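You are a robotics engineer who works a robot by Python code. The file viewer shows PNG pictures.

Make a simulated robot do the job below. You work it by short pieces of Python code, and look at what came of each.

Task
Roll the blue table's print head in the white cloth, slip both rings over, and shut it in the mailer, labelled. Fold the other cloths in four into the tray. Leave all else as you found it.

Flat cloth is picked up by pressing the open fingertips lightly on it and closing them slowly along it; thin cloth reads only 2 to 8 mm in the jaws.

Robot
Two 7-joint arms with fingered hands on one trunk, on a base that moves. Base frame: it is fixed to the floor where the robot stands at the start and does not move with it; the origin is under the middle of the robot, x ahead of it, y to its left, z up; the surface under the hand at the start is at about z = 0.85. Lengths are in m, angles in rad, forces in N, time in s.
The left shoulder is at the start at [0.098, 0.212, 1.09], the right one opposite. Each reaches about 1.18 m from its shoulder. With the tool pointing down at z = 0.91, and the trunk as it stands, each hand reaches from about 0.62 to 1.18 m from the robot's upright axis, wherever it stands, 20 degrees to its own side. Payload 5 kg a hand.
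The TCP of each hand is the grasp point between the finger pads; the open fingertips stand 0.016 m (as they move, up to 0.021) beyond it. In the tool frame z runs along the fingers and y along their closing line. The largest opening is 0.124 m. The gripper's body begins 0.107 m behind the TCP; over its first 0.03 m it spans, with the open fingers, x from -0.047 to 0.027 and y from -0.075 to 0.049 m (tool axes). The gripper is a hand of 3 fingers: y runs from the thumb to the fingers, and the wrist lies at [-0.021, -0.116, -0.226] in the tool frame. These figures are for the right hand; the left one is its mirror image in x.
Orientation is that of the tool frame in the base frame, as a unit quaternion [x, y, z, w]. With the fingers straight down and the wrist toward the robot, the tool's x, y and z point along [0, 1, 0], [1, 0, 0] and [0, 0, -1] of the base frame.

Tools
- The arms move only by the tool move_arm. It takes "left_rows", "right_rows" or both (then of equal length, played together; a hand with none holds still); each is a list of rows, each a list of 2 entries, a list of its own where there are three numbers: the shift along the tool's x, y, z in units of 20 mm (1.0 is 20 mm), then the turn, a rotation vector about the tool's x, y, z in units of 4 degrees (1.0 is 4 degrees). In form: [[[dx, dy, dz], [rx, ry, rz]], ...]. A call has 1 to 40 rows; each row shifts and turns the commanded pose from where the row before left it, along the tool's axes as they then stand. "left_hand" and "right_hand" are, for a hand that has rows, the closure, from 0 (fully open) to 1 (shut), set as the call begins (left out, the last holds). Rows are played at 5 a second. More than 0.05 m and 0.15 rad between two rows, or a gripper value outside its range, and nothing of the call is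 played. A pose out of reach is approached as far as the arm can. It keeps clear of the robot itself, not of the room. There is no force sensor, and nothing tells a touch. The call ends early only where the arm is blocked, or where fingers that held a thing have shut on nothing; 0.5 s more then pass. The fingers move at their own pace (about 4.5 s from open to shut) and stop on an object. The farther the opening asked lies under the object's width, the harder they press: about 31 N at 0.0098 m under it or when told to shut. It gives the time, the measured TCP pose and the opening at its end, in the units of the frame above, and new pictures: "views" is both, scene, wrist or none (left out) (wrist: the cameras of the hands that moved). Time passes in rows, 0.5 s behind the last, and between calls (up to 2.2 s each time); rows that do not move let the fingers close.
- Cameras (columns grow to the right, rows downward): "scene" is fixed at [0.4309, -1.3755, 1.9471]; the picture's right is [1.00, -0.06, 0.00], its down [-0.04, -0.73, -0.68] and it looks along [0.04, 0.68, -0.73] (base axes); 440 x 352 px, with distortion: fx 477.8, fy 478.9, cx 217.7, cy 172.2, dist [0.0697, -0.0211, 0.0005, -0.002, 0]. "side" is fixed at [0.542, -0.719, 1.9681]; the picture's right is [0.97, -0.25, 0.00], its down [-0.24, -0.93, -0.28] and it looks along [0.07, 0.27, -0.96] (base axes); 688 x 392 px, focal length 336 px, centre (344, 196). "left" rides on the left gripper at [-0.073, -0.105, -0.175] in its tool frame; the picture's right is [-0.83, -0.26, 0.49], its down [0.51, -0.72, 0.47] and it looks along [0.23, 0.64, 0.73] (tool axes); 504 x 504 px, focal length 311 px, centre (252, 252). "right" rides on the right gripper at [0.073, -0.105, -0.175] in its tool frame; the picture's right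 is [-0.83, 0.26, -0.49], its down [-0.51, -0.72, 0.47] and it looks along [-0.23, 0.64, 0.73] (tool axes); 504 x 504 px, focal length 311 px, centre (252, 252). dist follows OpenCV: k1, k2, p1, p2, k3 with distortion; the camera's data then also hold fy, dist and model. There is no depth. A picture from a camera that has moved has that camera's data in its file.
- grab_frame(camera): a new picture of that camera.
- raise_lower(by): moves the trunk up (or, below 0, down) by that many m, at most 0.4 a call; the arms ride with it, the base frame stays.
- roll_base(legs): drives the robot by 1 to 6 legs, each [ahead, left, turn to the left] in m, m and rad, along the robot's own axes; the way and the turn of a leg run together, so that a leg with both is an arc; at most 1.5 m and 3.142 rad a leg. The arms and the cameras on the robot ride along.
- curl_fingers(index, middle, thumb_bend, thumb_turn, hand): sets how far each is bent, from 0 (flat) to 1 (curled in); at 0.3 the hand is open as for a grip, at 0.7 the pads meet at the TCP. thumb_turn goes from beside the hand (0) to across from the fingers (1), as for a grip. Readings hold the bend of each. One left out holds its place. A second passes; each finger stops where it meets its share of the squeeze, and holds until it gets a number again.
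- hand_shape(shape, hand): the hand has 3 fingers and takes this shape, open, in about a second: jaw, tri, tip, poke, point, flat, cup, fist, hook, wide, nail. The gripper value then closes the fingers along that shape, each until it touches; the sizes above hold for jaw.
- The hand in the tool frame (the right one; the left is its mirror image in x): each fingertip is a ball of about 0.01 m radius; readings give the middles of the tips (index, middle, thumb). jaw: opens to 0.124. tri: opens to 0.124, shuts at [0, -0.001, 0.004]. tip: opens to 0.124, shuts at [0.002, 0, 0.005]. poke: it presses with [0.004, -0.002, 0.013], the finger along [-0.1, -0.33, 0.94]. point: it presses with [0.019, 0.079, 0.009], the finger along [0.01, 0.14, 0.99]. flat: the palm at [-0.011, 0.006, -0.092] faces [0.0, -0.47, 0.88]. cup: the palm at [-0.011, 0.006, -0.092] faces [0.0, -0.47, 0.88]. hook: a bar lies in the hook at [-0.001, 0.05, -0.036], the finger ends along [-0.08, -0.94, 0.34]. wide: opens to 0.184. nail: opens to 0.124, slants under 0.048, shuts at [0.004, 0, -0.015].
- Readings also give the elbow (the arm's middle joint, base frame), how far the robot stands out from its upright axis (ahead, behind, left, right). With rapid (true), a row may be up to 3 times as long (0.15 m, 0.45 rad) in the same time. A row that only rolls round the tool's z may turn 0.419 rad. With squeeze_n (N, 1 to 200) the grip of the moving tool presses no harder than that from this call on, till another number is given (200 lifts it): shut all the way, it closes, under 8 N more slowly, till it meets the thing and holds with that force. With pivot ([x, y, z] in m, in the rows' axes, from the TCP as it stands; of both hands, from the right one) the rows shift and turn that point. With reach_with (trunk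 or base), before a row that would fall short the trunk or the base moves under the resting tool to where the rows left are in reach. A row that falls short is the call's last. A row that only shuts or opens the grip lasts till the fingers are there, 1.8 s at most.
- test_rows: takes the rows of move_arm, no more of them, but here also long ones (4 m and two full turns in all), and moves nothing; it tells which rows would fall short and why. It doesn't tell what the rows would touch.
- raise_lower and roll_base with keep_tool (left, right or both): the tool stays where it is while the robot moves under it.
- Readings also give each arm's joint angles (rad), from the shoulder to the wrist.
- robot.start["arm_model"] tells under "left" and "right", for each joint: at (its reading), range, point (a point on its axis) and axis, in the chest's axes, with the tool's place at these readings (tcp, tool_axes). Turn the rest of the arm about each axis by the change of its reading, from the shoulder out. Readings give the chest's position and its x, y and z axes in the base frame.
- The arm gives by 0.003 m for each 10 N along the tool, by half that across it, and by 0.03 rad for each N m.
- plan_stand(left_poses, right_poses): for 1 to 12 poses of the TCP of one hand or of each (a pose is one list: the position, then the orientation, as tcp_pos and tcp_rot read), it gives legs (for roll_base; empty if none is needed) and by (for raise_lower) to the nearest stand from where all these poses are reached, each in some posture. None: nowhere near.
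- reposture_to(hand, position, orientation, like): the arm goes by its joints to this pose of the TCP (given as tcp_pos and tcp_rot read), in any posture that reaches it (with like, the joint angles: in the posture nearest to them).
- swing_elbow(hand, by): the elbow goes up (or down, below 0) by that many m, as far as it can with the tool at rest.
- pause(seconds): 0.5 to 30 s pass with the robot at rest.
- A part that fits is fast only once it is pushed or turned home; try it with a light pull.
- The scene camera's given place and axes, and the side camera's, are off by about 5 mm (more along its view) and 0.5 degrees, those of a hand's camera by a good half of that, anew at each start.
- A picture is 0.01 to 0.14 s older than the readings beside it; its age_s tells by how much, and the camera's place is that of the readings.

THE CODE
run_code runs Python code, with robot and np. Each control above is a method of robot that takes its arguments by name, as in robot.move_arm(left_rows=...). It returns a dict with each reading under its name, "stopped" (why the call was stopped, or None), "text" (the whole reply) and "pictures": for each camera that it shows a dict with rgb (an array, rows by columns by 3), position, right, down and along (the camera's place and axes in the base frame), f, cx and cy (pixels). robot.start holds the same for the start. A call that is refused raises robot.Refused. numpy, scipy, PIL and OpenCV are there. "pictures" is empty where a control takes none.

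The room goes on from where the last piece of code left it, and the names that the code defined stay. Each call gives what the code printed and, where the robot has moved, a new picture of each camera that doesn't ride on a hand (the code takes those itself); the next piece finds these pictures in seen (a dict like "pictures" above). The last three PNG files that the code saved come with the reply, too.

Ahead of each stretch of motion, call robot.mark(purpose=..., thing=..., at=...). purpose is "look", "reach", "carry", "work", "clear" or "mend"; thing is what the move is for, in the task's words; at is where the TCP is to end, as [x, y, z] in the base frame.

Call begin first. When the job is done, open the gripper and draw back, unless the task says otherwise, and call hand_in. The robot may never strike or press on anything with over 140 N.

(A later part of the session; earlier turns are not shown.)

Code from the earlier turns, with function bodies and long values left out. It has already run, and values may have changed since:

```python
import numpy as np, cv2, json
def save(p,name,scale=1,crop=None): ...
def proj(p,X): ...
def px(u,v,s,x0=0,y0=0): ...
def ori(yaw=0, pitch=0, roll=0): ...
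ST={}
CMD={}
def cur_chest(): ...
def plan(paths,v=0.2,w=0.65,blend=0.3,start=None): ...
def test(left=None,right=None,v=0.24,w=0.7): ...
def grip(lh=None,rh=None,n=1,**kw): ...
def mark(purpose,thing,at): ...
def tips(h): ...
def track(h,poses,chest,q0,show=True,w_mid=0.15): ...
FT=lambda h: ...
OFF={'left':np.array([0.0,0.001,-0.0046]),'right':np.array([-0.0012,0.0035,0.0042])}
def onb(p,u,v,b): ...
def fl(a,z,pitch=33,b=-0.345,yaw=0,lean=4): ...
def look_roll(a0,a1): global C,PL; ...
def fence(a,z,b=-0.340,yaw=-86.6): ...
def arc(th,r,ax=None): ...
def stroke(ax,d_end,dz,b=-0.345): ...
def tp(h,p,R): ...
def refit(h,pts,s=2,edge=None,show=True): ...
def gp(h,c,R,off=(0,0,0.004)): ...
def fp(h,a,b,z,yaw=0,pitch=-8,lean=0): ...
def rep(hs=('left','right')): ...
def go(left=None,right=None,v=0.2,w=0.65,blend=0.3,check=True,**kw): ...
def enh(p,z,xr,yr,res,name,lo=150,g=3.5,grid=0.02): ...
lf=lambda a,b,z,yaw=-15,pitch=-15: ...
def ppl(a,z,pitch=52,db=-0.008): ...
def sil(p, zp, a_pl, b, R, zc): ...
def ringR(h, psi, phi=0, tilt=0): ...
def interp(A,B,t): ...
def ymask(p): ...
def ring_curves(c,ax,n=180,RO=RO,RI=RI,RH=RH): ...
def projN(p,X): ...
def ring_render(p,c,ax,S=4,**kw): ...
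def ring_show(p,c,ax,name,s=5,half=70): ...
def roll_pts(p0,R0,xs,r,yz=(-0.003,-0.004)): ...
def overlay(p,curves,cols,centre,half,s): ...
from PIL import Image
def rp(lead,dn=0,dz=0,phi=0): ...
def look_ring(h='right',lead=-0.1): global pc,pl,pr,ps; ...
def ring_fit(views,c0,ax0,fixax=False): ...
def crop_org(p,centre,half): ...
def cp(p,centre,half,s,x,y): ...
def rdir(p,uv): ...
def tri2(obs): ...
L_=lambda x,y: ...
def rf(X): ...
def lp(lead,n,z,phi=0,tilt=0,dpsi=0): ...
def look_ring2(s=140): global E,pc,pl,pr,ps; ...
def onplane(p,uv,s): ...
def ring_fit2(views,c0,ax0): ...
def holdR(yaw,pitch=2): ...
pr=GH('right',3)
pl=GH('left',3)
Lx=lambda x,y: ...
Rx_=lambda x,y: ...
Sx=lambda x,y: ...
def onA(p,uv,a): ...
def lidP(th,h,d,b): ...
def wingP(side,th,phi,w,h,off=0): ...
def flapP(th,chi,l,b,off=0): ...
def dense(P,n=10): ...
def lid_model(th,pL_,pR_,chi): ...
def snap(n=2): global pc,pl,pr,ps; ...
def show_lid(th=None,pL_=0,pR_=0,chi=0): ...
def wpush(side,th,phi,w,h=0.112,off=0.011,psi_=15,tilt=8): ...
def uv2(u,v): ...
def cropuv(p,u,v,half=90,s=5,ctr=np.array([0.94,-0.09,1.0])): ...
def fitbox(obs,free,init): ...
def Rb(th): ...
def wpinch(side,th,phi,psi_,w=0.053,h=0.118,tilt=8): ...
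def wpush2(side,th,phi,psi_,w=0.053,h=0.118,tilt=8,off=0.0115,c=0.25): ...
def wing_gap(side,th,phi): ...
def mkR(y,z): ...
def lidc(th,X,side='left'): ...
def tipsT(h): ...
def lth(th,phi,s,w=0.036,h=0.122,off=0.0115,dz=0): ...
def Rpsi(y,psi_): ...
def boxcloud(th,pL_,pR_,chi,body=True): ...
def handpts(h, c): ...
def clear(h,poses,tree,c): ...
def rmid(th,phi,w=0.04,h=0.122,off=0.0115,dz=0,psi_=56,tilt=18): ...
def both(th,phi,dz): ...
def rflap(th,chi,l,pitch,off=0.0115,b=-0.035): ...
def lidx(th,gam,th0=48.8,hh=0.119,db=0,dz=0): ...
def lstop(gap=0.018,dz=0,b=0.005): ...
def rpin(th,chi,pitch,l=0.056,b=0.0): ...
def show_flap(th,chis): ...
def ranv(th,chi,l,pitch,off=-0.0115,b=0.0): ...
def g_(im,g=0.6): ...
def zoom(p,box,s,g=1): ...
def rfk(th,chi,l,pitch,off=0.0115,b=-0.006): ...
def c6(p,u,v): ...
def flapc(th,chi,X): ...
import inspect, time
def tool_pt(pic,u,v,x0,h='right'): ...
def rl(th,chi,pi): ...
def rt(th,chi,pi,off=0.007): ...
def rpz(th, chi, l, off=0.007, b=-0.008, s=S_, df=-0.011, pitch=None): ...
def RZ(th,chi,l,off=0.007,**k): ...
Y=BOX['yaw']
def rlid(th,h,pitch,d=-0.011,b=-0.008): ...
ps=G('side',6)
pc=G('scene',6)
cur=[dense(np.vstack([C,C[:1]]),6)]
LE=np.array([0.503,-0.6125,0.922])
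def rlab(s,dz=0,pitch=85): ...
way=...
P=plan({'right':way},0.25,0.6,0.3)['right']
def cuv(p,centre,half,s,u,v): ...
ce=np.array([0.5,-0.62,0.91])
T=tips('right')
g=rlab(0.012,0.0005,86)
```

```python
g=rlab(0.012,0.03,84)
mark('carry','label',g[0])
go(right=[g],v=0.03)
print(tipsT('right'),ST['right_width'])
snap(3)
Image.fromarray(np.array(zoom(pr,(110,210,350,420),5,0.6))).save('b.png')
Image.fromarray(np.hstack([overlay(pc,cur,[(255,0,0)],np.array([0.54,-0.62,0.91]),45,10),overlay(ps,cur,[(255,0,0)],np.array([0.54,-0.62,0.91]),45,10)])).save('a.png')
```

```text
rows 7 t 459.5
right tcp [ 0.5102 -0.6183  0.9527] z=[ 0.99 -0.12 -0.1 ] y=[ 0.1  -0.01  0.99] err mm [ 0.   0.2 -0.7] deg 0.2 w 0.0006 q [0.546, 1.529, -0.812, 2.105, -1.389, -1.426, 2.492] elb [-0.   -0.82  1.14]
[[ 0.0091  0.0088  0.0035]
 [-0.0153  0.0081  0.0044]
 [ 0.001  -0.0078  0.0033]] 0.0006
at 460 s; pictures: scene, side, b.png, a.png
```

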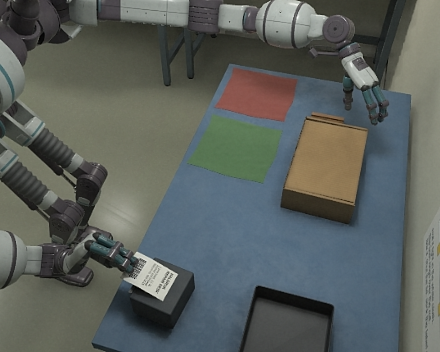

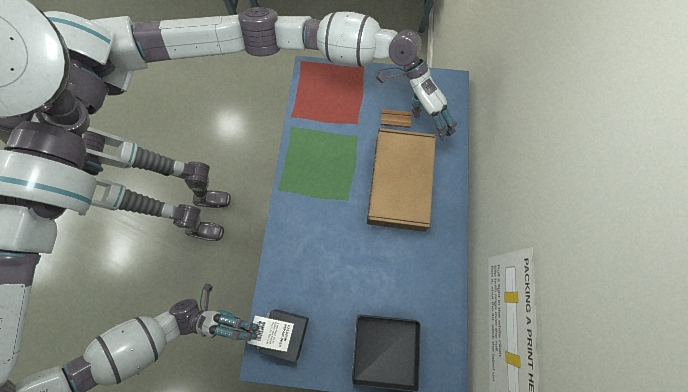

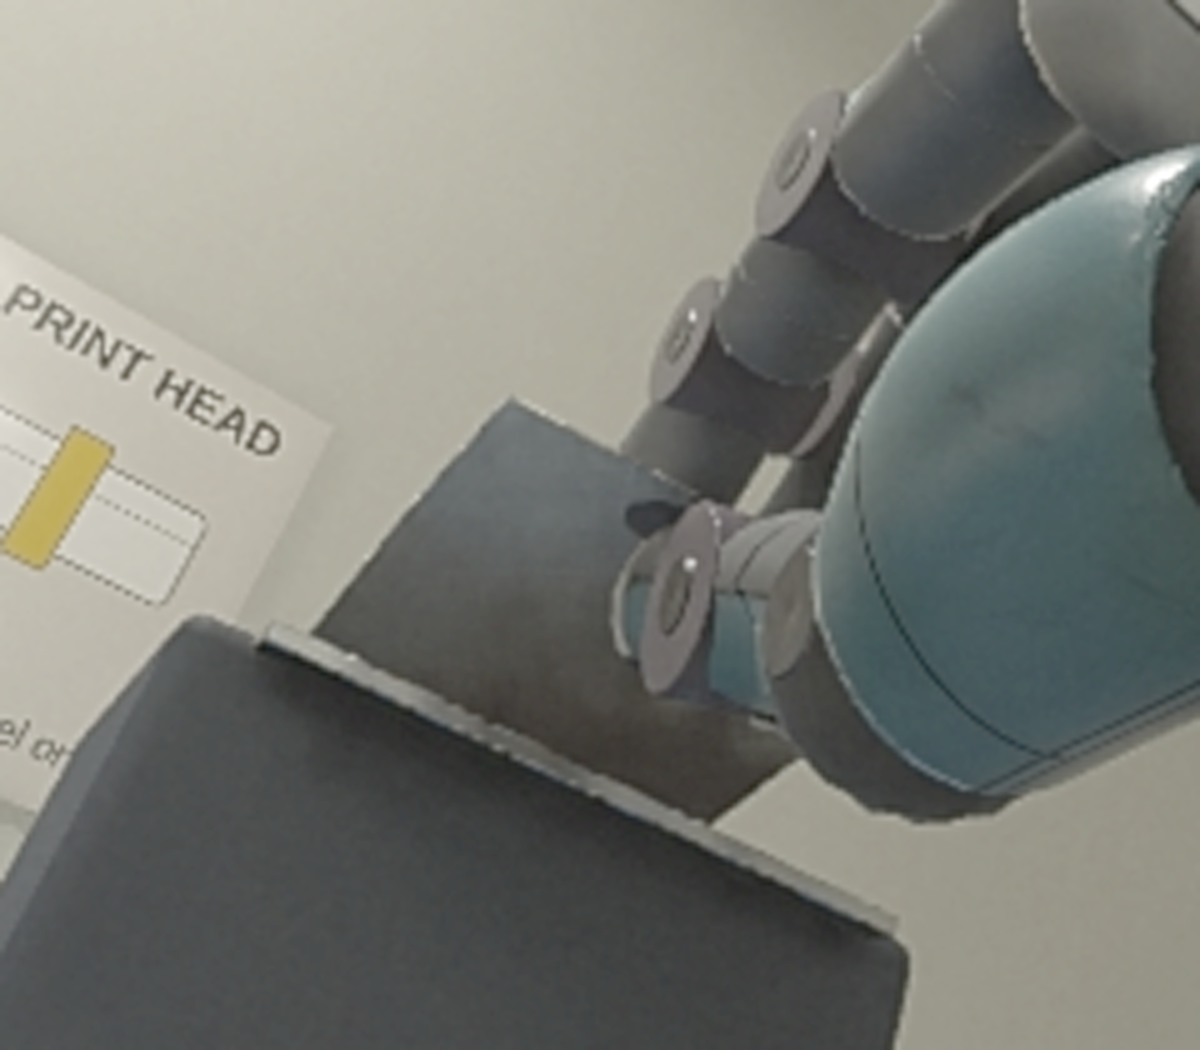

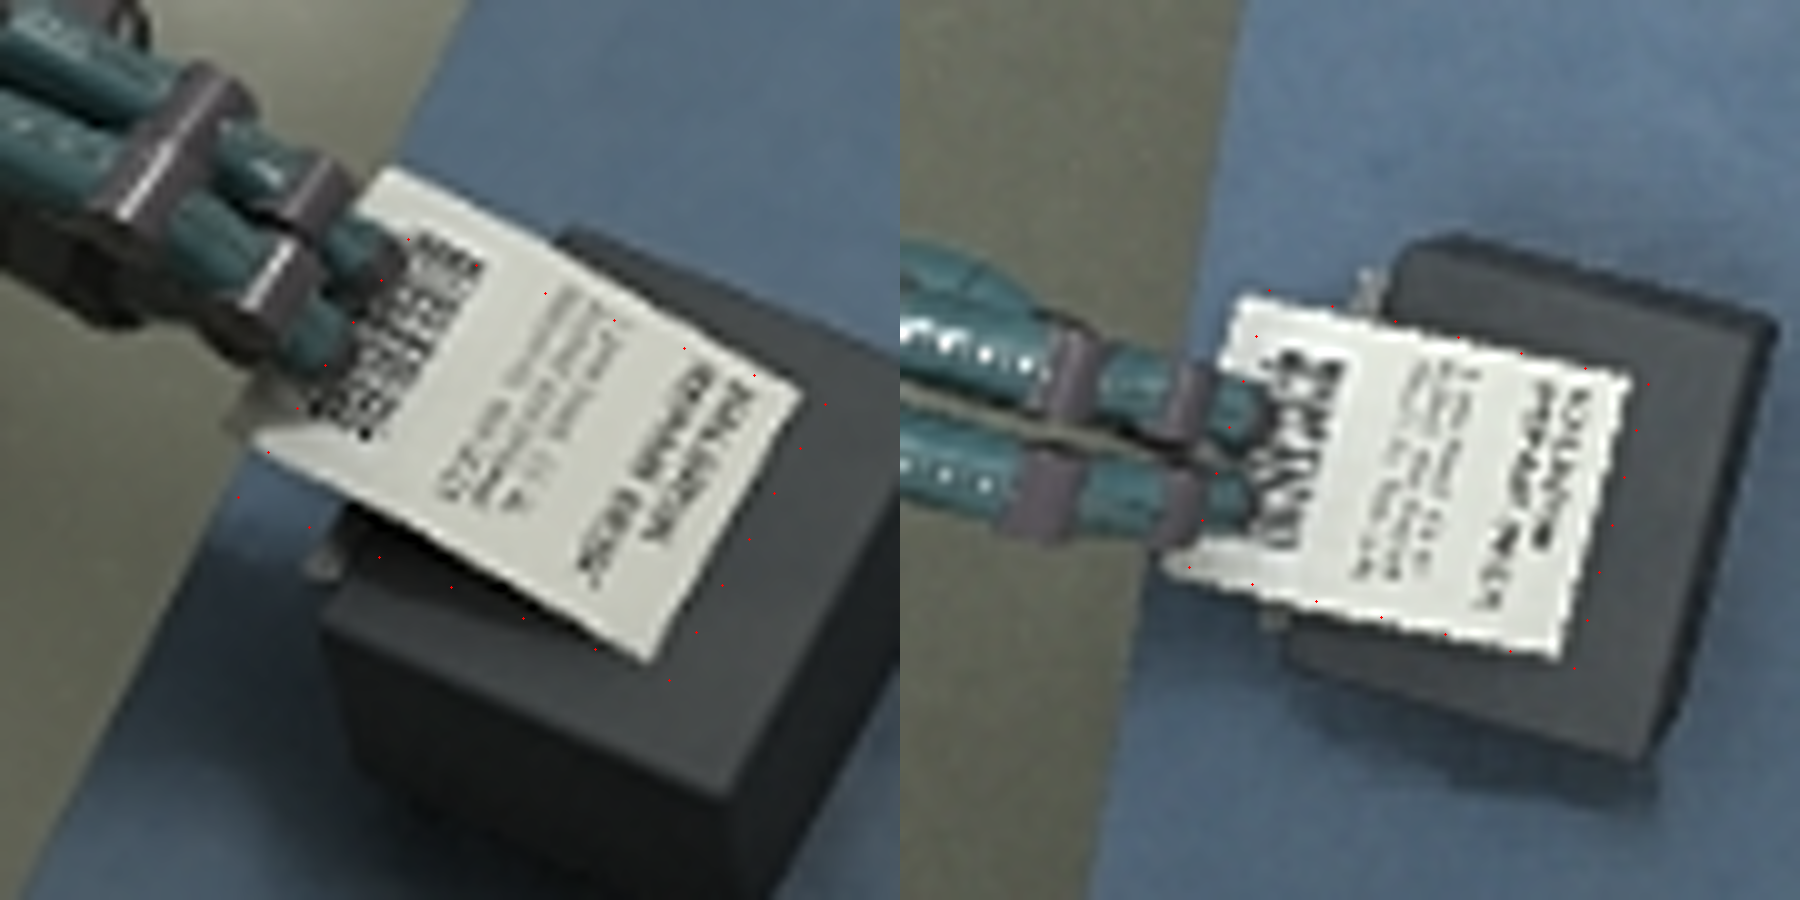

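```python
print(lidP(90,0.095,0,-0.09))
g1=(CMD['right'][0]+np.array([0.012,0.01,0.065]),ori(-7,82,0))
g2=(np.array([0.64,-0.45,1.06]),ori(-5,74,0))
OFFB=np.array([-0.001,0.006,0.005])
g3=(np.array([0.80,-0.17,1.06])-OFFB,ori(-2,68,0))
g4=(np.array([0.866,-0.10,1.025])-OFFB,ori(Y,66,0))
P=plan({'right':[g1,g2,g3,g4]},0.2,0.6,0.3)['right']
track('right',P[::3]+P[-1:],cur_chest(),q0=ST['right_joint angles'])
mark('carry','label',g4[0])
go(right=[g1,g2,g3,g4],v=[0.1,0.18,0.2,0.12],w=0.5,blend=0.4)
OFF['right']=OFFB.copy()
print(tipsT('right'),ST['right_width'])
snap(3)
ce=np.array([0.9,-0.1,0.97])
Image.fromarray(np.hstack([overlay(pc,[],[],ce,45,10),overlay(ps,[],[],ce,45,10)])).save('a.png')
save(pr,'b.png',2); save(pl,'c.png',2)
```

```text
[ 0.91017158 -0.09628269  0.933     ]
r [ 0.51 -0.62  0.97] err 0.000 q [ 0.55  1.55 -0.8   2.13 -1.36 -1.42  2.48] marg 0.38 j4 elb [-0.   -0.82  1.15] wr [ 0.27 -0.61  0.88]
r [ 0.56 -0.56  1.03] err 0.000 q [ 0.66  1.51 -0.68  2.25 -1.15 -1.21  2.26] marg 0.27 j4 elb [ 0.01 -0.82  1.14] wr [ 0.31 -0.55  0.96]
r [ 0.63 -0.47  1.06] err 0.000 q [ 0.85  1.19 -0.61  2.25 -0.9  -0.98  1.81] marg 0.26 j4 elb [ 0.06 -0.78  1.01] wr [ 0.38 -0.47  1.  ]
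r [ 0.69 -0.37  1.06] err 0.000 q [ 1.06  0.89 -0.7   2.17 -0.76 -0.95  1.49] marg 0.35 j4 elb [ 0.15 -0.7   0.92] wr [ 0.44 -0.37  1.02]
r [ 0.75 -0.27  1.06] err 0.000 q [ 1.2   0.64 -0.79  2.02 -0.72 -0.97  1.32] marg 0.49 j4 elb [ 0.24 -0.6   0.89] wr [ 0.5  -0.27  1.03]
r [ 0.81 -0.17  1.05] err 0.000 q [ 1.31  0.41 -0.85  1.81 -0.73 -0.96  1.26] marg 0.71 j4 elb [ 0.3  -0.51  0.88] wr [ 0.56 -0.18  1.03]
r [ 0.87 -0.11  1.02] err 0.000 q [ 1.36  0.26 -0.88  1.57 -0.8  -0.91  1.32] marg 0.67 j2 elb [ 0.33 -0.44  0.88] wr [ 0.61 -0.12  1.01]
r [ 0.87 -0.11  1.02] err 0.000 q [ 1.36  0.26 -0.88  1.57 -0.8  -0.91  1.32] marg 0.66 j2 elb [ 0.33 -0.44  0.88] wr [ 0.61 -0.12  1.01]
rows 24 t 464.8
right tcp [ 0.8671 -0.1058  1.0197] z=[ 0.91 -0.03 -0.4 ] y=[ 0.4  -0.01  0.92] err mm [ 0.1  0.2 -0.3] deg 0.4 w 0.0 q [1.429, 0.312, -0.991, 1.573, -0.768, -0.969, 1.396] elb [ 0.35 -0.46  0.91]
[[ 0.0091  0.0088  0.0035]
 [-0.0153  0.0081  0.0044]
 [ 0.001  -0.0078  0.0033]] 0.0
at 465 s; pictures: scene, side, a.png, b.png, c.png
```

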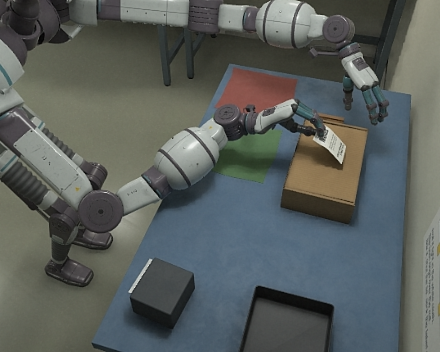

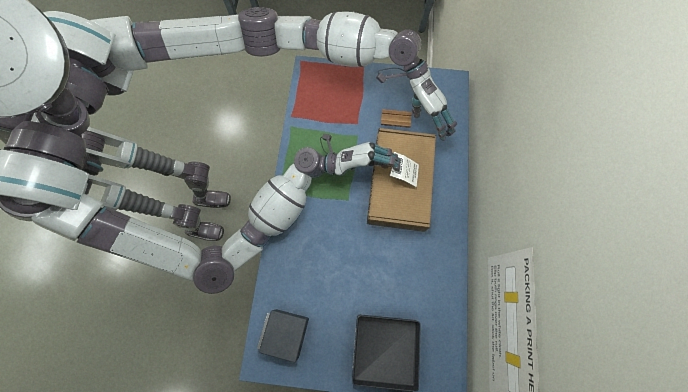

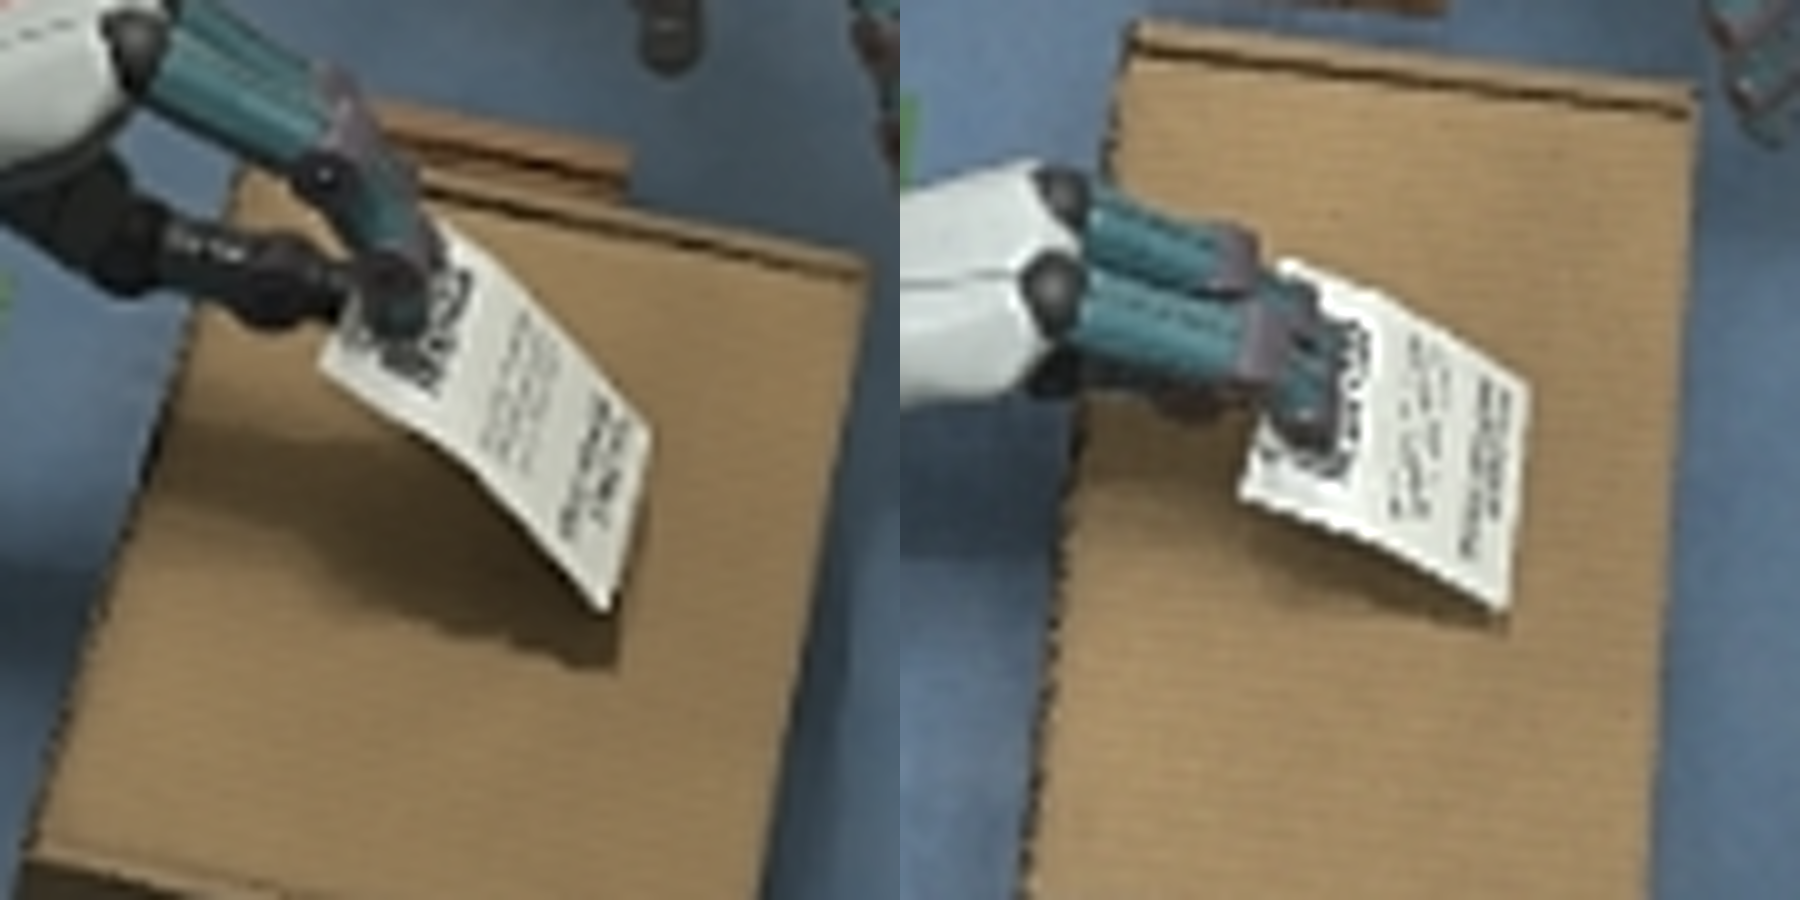

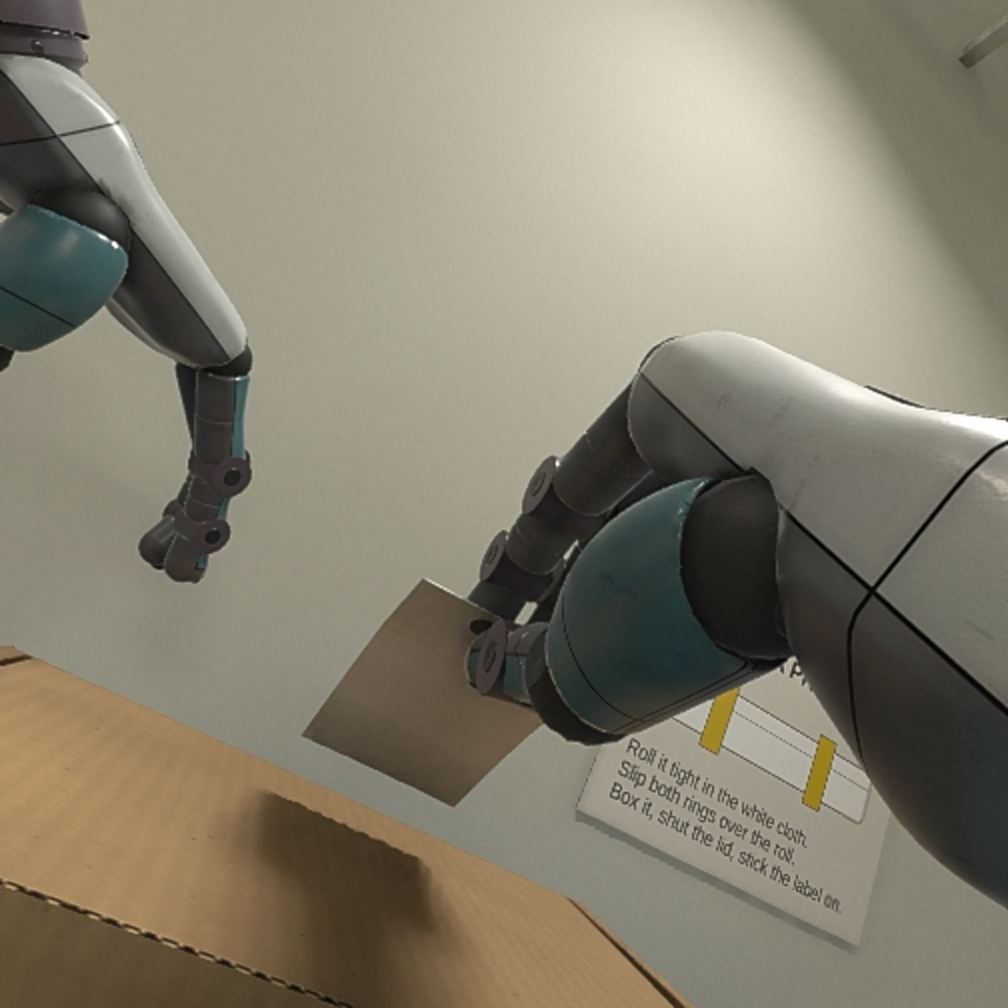

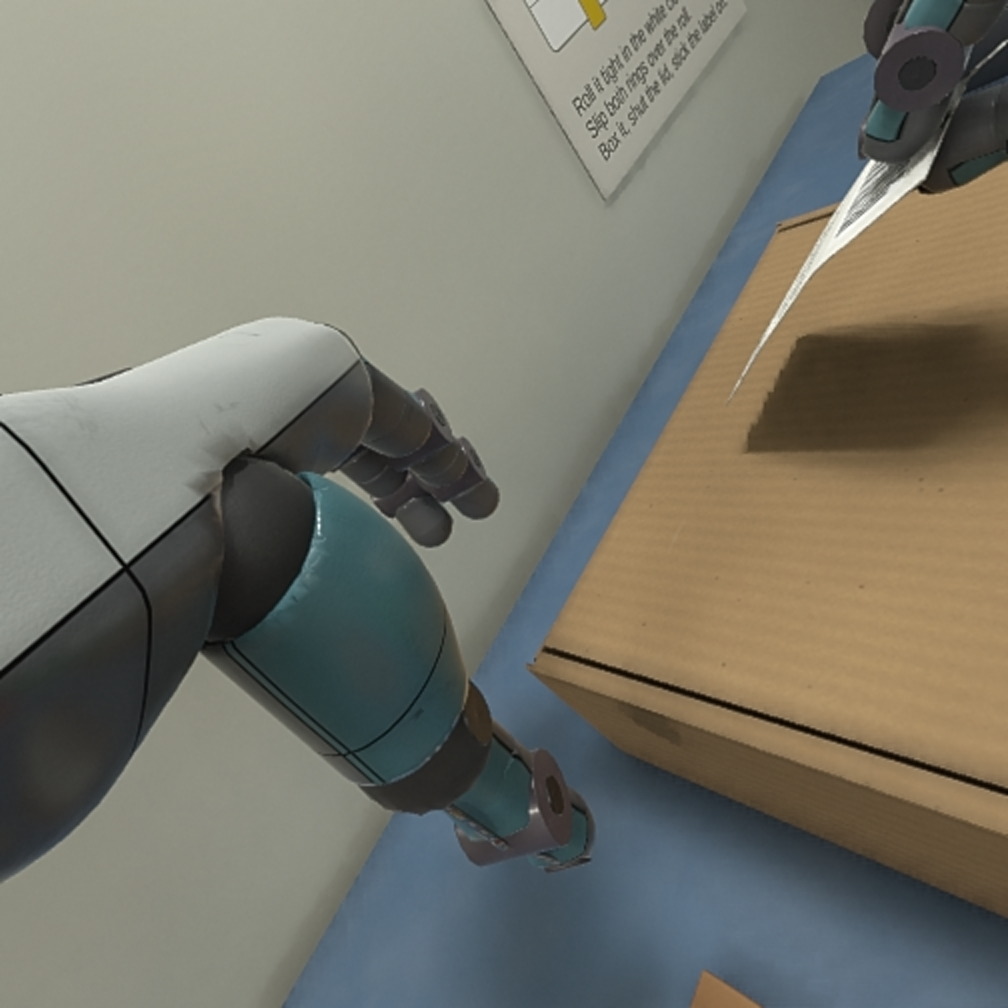

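```python
for n,a,b,c in[('FL',(652,428),(630,383),(303,737)),('FR',(607,612),(607,611),(455,806)),('NL',(445,222),(383,256),(425,578))]:
    print(n,tri2([(pc,cuv(pc,ce,45,10,*a)),(ps,cuv(ps,ce,45,10,*b))]),tri2([(pc,cuv(pc,ce,45,10,*a)),(ps,cuv(ps,ce,45,10,*b)),(pr,px(*c,2))]))
print(tips('right')+OFF['right'])
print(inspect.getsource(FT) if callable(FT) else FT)
```

```text
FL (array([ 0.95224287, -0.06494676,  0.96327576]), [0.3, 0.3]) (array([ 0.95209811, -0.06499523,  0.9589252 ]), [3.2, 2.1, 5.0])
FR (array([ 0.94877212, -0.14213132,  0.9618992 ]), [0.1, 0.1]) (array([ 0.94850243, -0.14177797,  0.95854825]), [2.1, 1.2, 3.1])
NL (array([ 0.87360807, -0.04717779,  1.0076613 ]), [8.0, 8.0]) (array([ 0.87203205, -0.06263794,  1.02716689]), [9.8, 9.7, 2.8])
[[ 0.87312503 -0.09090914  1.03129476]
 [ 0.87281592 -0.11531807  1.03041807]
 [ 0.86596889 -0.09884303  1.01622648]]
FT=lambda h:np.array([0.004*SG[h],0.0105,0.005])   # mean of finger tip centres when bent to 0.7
at 465 s; pictures: none, as the robot has not moved
```

```python
def rp_(a,z,pitch,b=-0.097): return gp('right',[a,b,z],ori(Y,pitch,0),(-0.002,0,0.004))
path=[rp_(0.884,1.001,65),rp_(0.873,0.985,64),rp_(0.866,0.971,63)]
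mark('carry','label',path[-1][0])
go(right=path,v=0.05)
snap(3)
Image.fromarray(np.hstack([overlay(pc,[],[],ce,45,10),overlay(ps,[],[],ce,45,10)])).save('a.png')
save(pr,'b.png',2); save(pl,'c.png',2)
```

```text
rows 8 t 466.7
right tcp [ 0.8637 -0.1007  0.9675] z=[ 0.89 -0.03 -0.45] y=[ 0.45 -0.01  0.89] err mm [ 0.2  0.2 -0.3] deg 0.3 w 0.0 q [1.386, 0.3, -1.002, 1.541, -0.778, -0.963, 1.421] elb [ 0.33 -0.45  0.89]
at 467 s; pictures: scene, side, a.png, b.png, c.png
```

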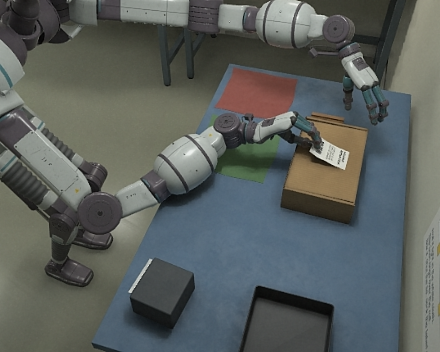

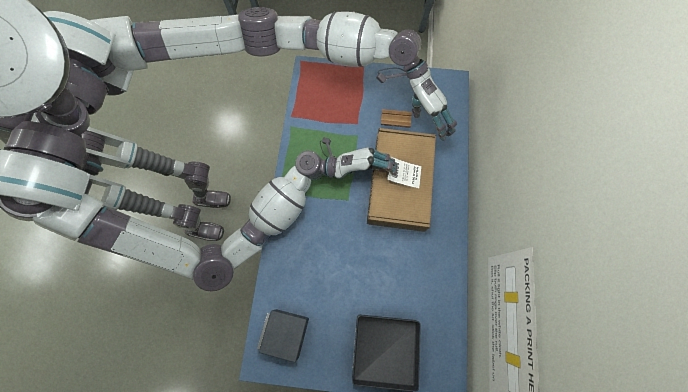

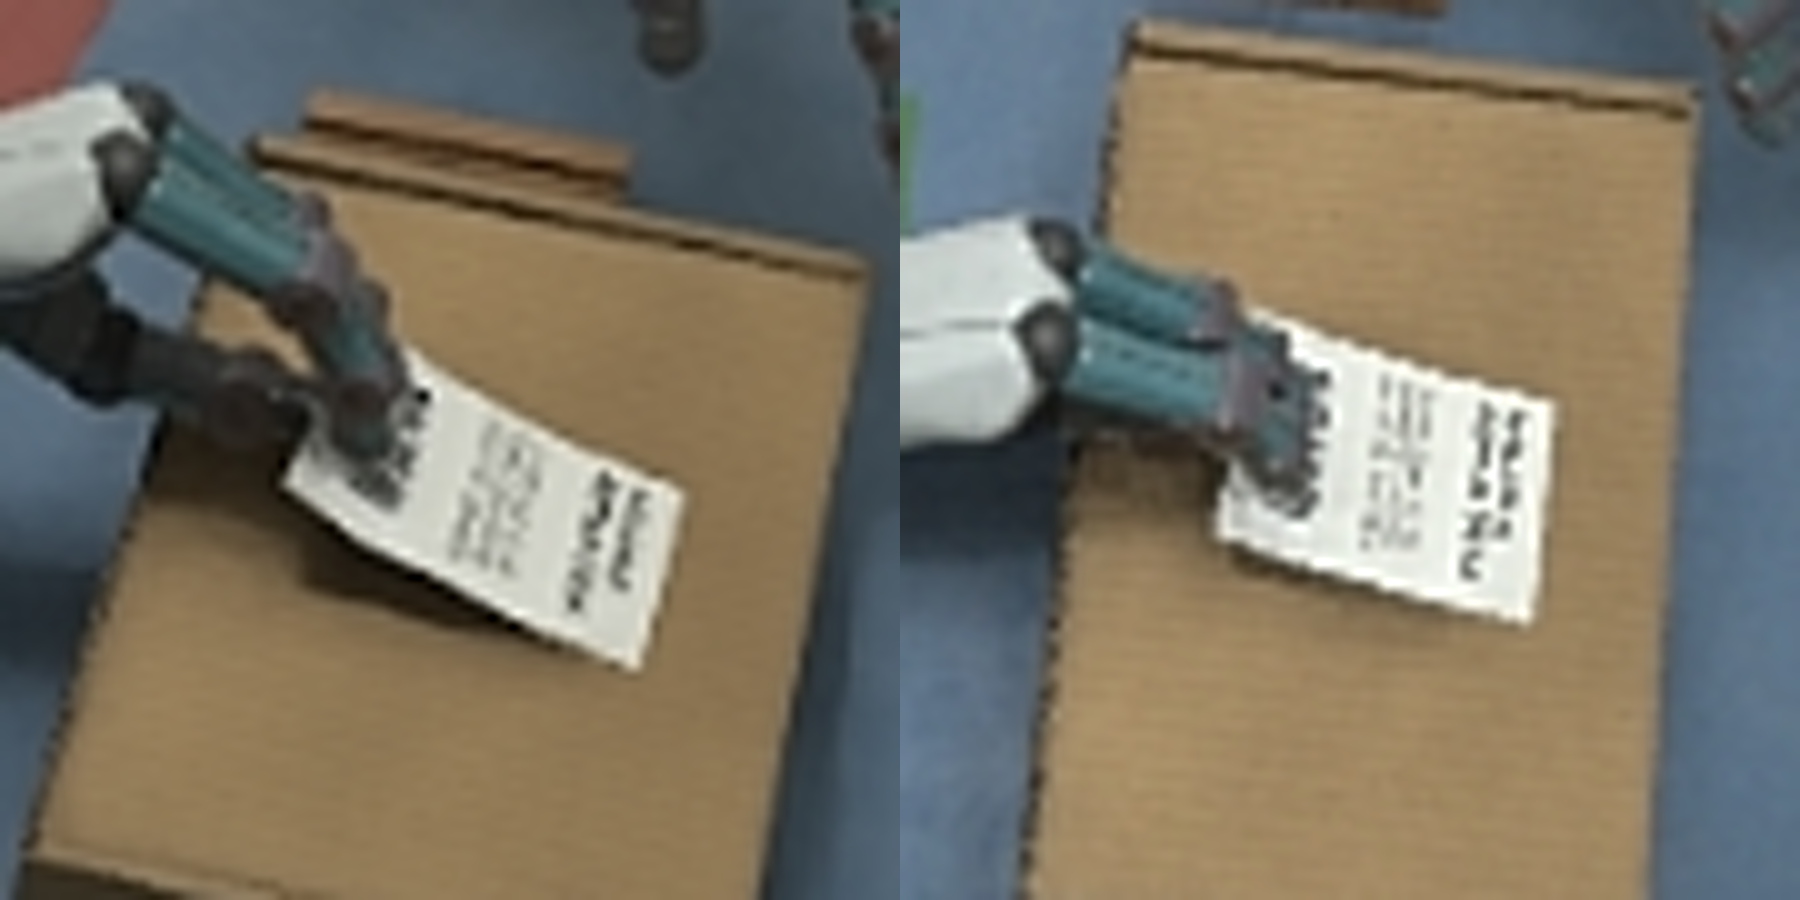

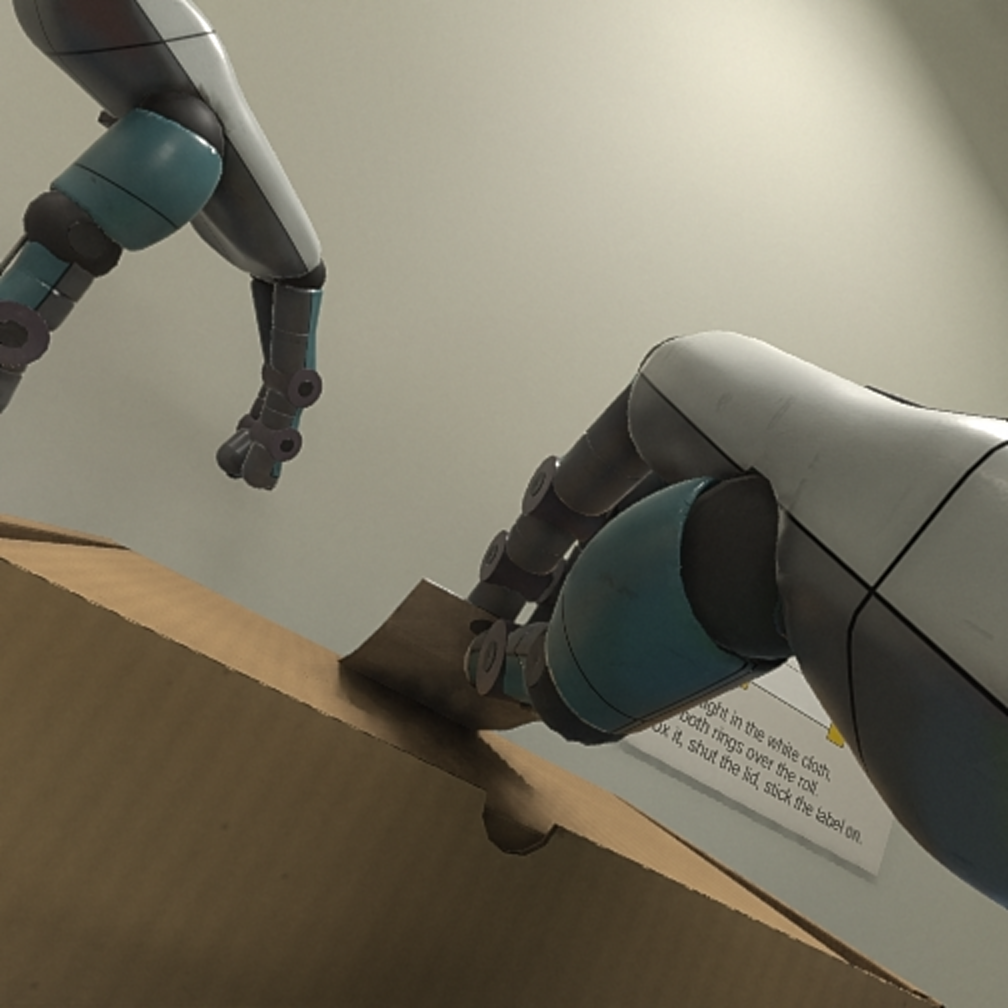

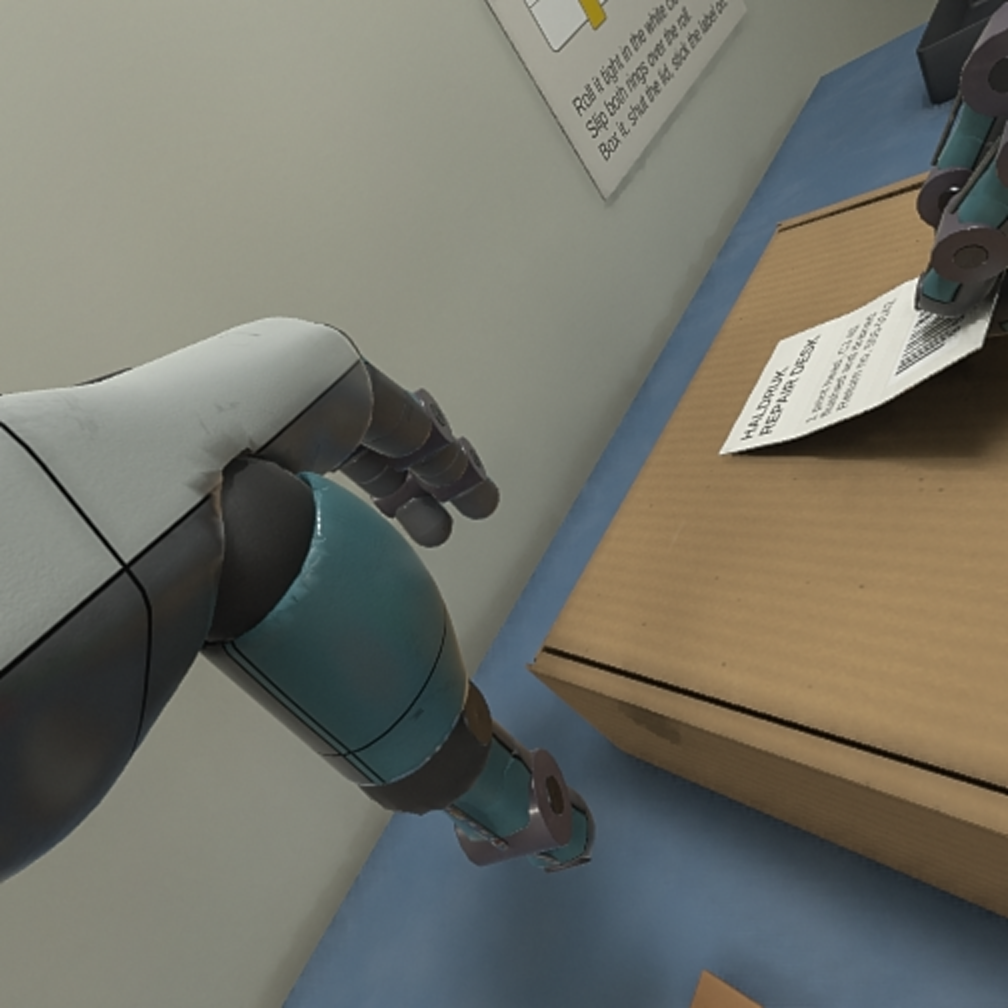

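```python
path=[rp_(0.866,0.975,61),rp_(0.828,0.981,52)]
mark('clear','label',path[-1][0])
go(right=path,v=[0.007,0.05],rh=0.86)
snap(3)
Image.fromarray(np.hstack([overlay(pc,[],[],ce,45,10),overlay(ps,[],[],ce,45,10)])).save('a.png')
save(pr,'b.png',2); save(pl,'c.png',2)
```

```text
rows 9 t 468.9
right tcp [ 0.8249 -0.1013  0.9784] z=[ 0.79 -0.02 -0.61] y=[ 0.61 -0.02  0.79] err mm [-1.  -0.4 -0.1] deg 0.3 w 0.016 q [1.407, 0.332, -0.977, 1.698, -0.463, -1.108, 1.19] elb [ 0.34 -0.47  0.9 ]
at 469 s; pictures: scene, side, a.png, b.png, c.png
```

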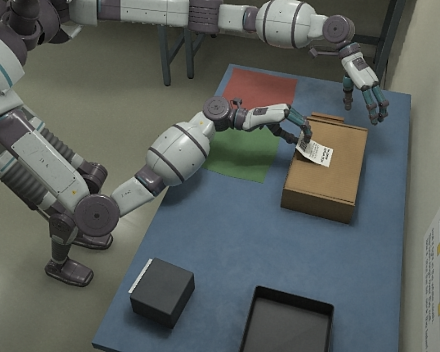

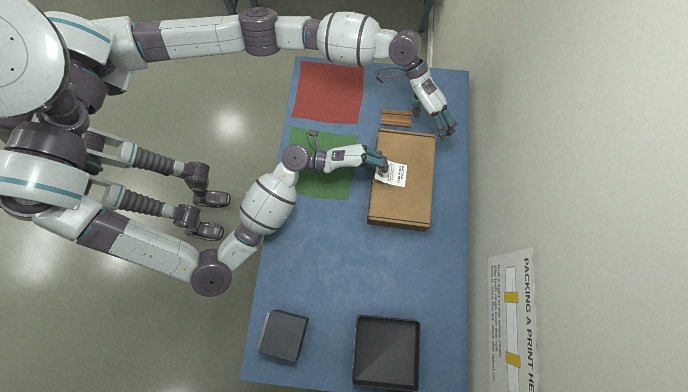

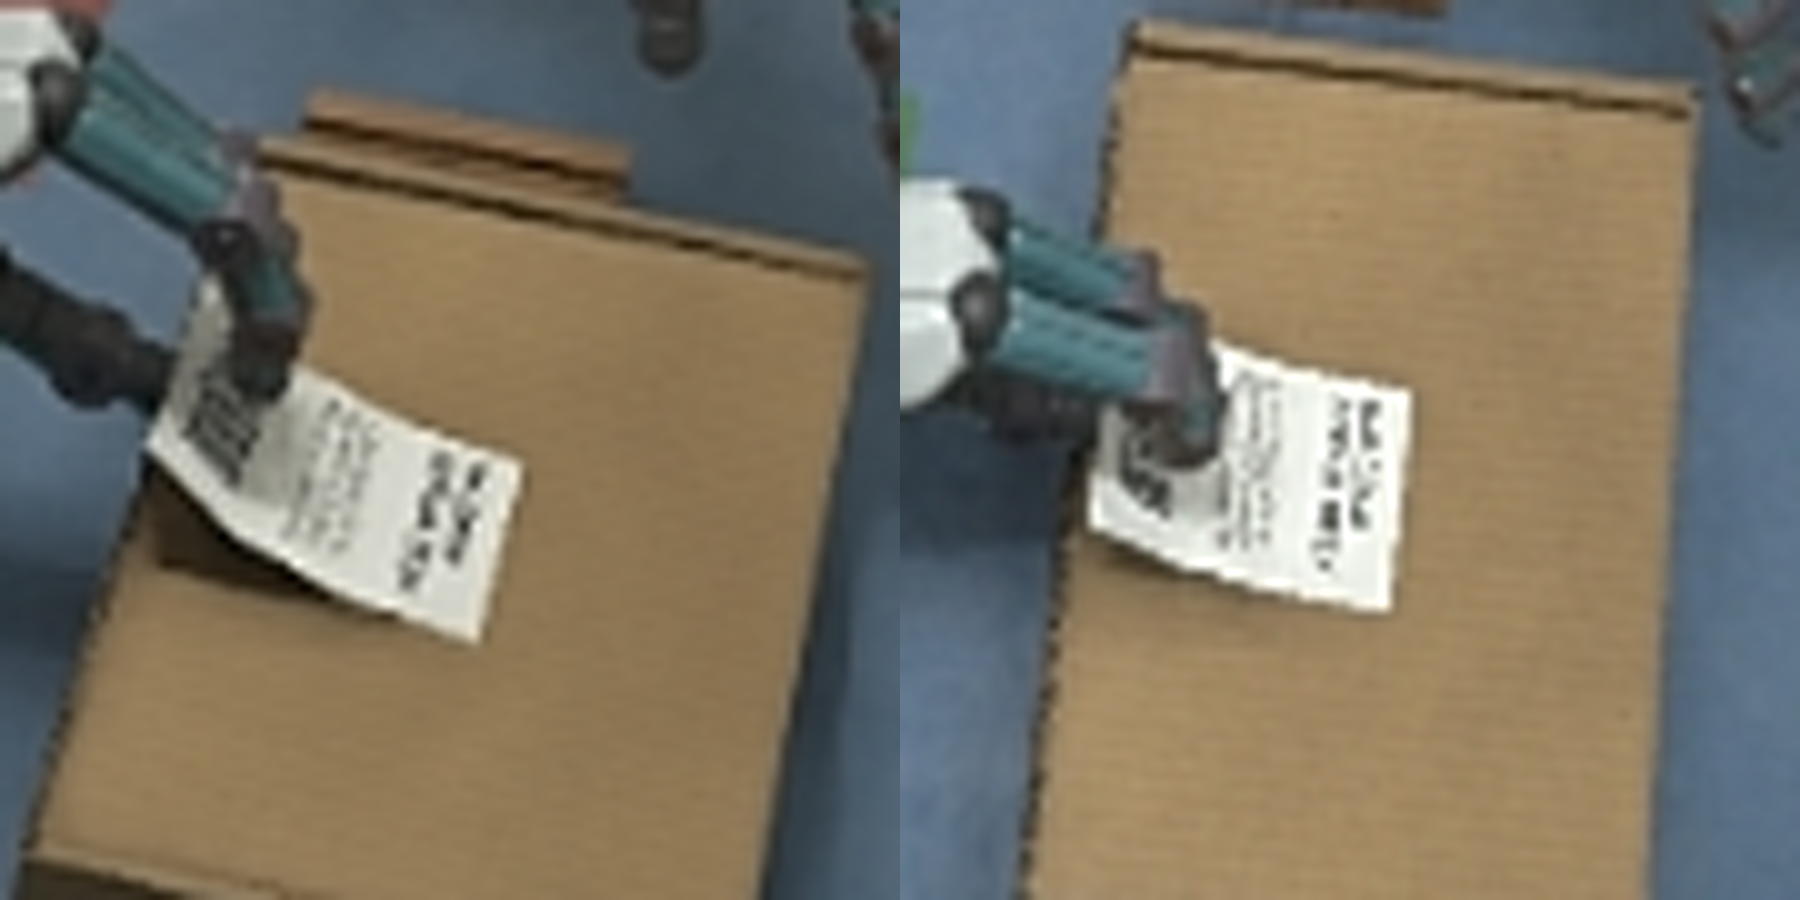

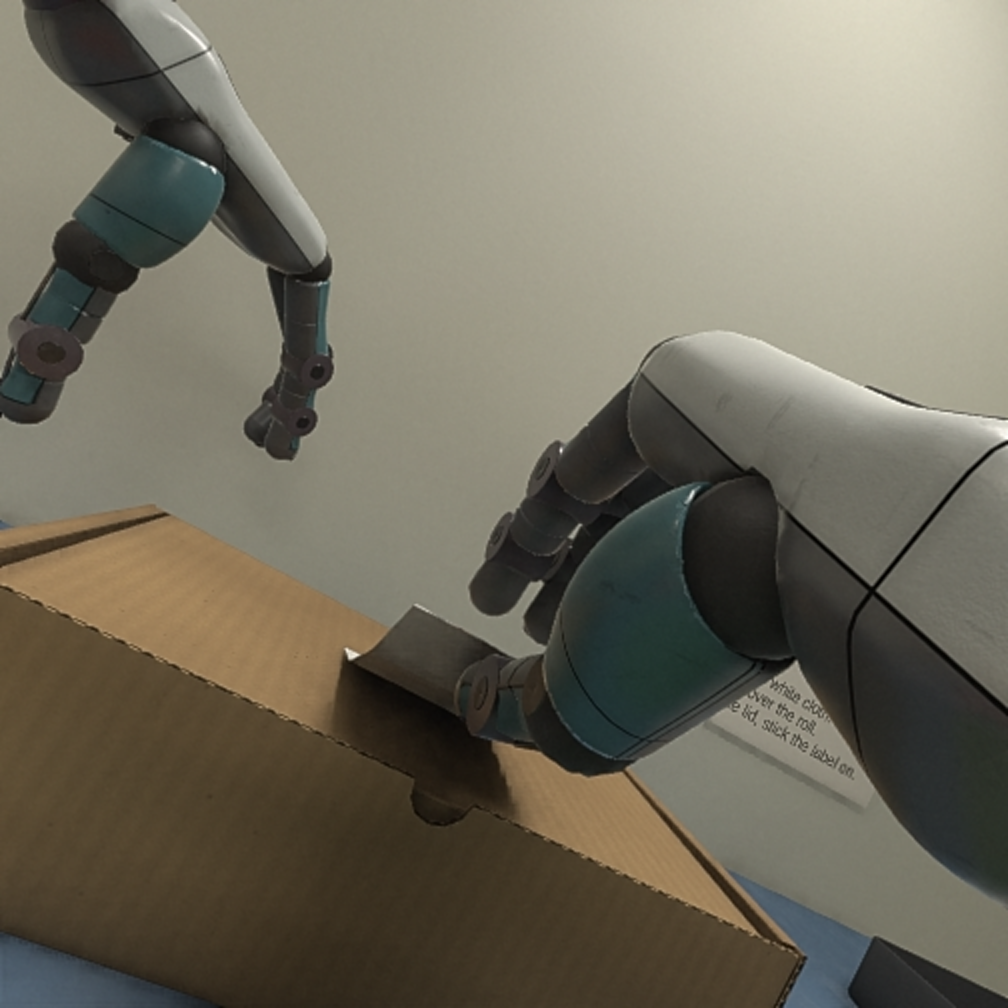

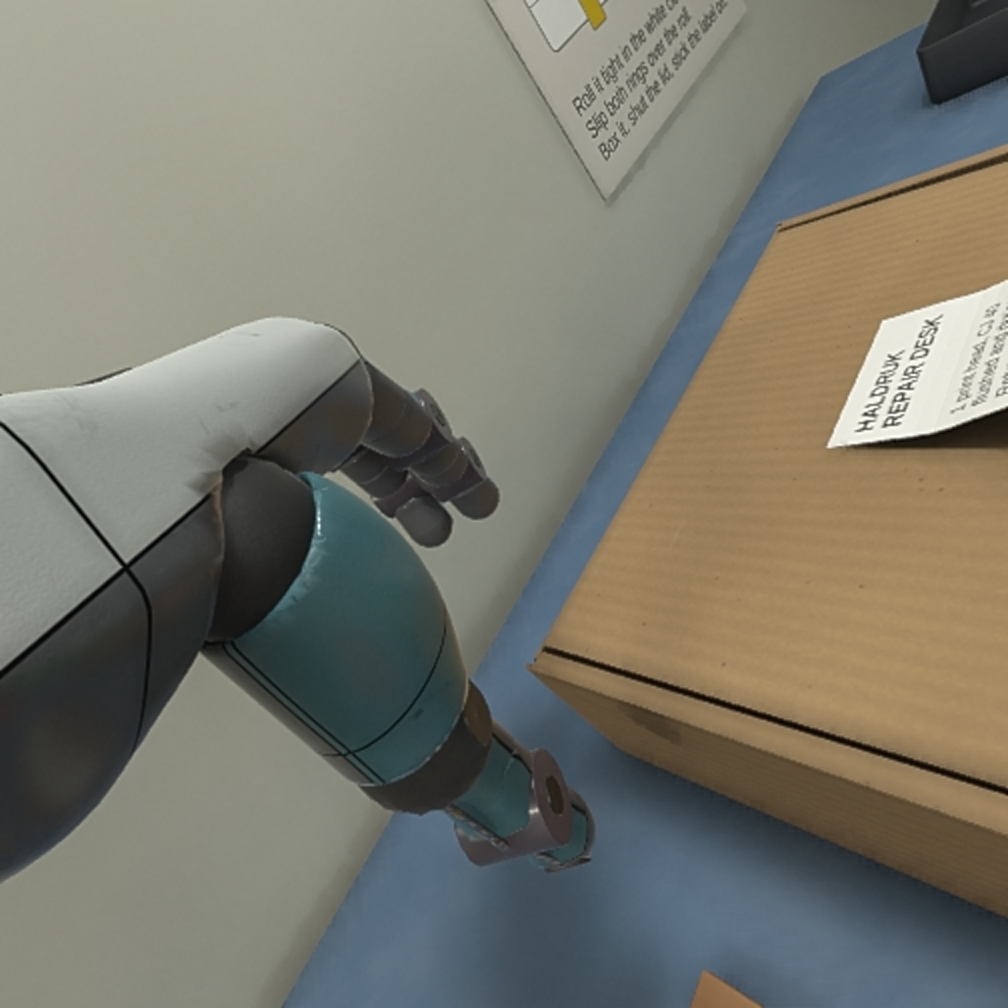

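```python
def lpress(a,b,z,yaw=-35,pitch=2): return gp('left',[a,b,z],ori(yaw,pitch,0),(0.002,0.003,0.0048))
def handgap(L,R_,cl,cr):
    A,ra=handpts('left',cl); B,rb=handpts('right',cr)
    A=L[0]+OFF['left']+A@L[1].T; B=R_[0]+OFF['right']+B@R_[1].T
    D=np.linalg.norm(A[:,None]-B[None],axis=2)-ra[:,None]-rb[None]; i=np.unravel_index(D.argmin(),D.shape); return int(D.min()*1000),i
Lw=[lpress(0.965,-0.03,1.0,-40,8),lpress(0.951,-0.096,0.965)]
Rw=[rp_(0.850,0.978,58),rp_(0.868,0.972,62)]
P=plan({'left':Lw,'right':Rw},0.06,0.5,0.3)
print([handgap(a,b,0.6,1) for a,b in zip(P['left'],P['right'])]); print(handgap(lpress(0.951,-0.096,0.943),Rw[-1],1,1),handgap(lpress(0.925,-0.096,0.943),Rw[-1],1,1))
test(left=Lw+[lpress(0.951,-0.096,0.943)])
track('left',P['left'][::3]+P['left'][-1:],cur_chest(),q0=ST['left_joint angles'])
```

```text
[(175, (np.int64(41), np.int64(11))), (165, (np.int64(41), np.int64(11))), (154, (np.int64(41), np.int64(11))), (144, (np.int64(41), np.int64(11))), (134, (np.int64(41), np.int64(11))), (126, (np.int64(41), np.int64(11))), (118, (np.int64(41), np.int64(11))), (107, (np.int64(24), np.int64(0))), (95, (np.int64(24), np.int64(0))), (84, (np.int64(24), np.int64(0))), (73, (np.int64(25), np.int64(0))), (62, (np.int64(26), np.int64(0))), (51, (np.int64(27), np.int64(0))), (40, (np.int64(27), np.int64(0))), (29, (np.int64(28), np.int64(0))), (20, (np.int64(28), np.int64(0))), (16, (np.int64(28), np.int64(0)))]
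(13, (np.int64(32), np.int64(0))) (-7, (np.int64(32), np.int64(1)))
test(5 rows, step 1): every row is in reach
left fingertips at the last pose, as now bent (base frame): [[0.882, -0.479, 0.951], [0.902, -0.465, 0.951], [0.818, -0.372, 0.947]]
l [0.98 0.06 0.99] err 0.000 q [ 1.92  0.42 -1.03  0.69  1.65 -0.93 -0.77] marg 0.66 j4 elb [0.42 0.25 1.12] wr [0.86 0.19 1.17]
l [0.97 0.03 1.  ] err 0.000 q [ 1.95  0.39 -1.07  0.72  1.58 -0.95 -0.63] marg 0.68 j4 elb [0.43 0.23 1.13] wr [0.86 0.16 1.19]
l [ 0.97 -0.    1.  ] err 0.000 q [ 1.98  0.35 -1.1   0.72  1.52 -0.98 -0.51] marg 0.68 j4 elb [0.43 0.22 1.14] wr [0.86 0.11 1.2 ]
l [ 0.96 -0.04  1.01] err 0.000 q [ 2.    0.3  -1.13  0.7   1.47 -1.02 -0.4 ] marg 0.67 j4 elb [0.44 0.19 1.15] wr [0.86 0.07 1.21]
l [ 0.95 -0.07  0.99] err 0.000 q [ 2.    0.26 -1.16  0.71  1.41 -1.02 -0.29] marg 0.66 j2 elb [0.44 0.17 1.15] wr [0.86 0.03 1.21]
l [ 0.95 -0.1   0.98] err 0.000 q [ 2.    0.21 -1.19  0.7   1.35 -1.04 -0.2 ] marg 0.62 j2 elb [0.45 0.15 1.15] wr [ 0.86 -0.01  1.2 ]
l [ 0.95 -0.1   0.97] err 0.000 q [ 2.    0.21 -1.18  0.7   1.34 -1.04 -0.19] marg 0.61 j2 elb [0.45 0.15 1.15] wr [ 0.86 -0.01  1.2 ]
at 469 s; pictures: scene, side
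```

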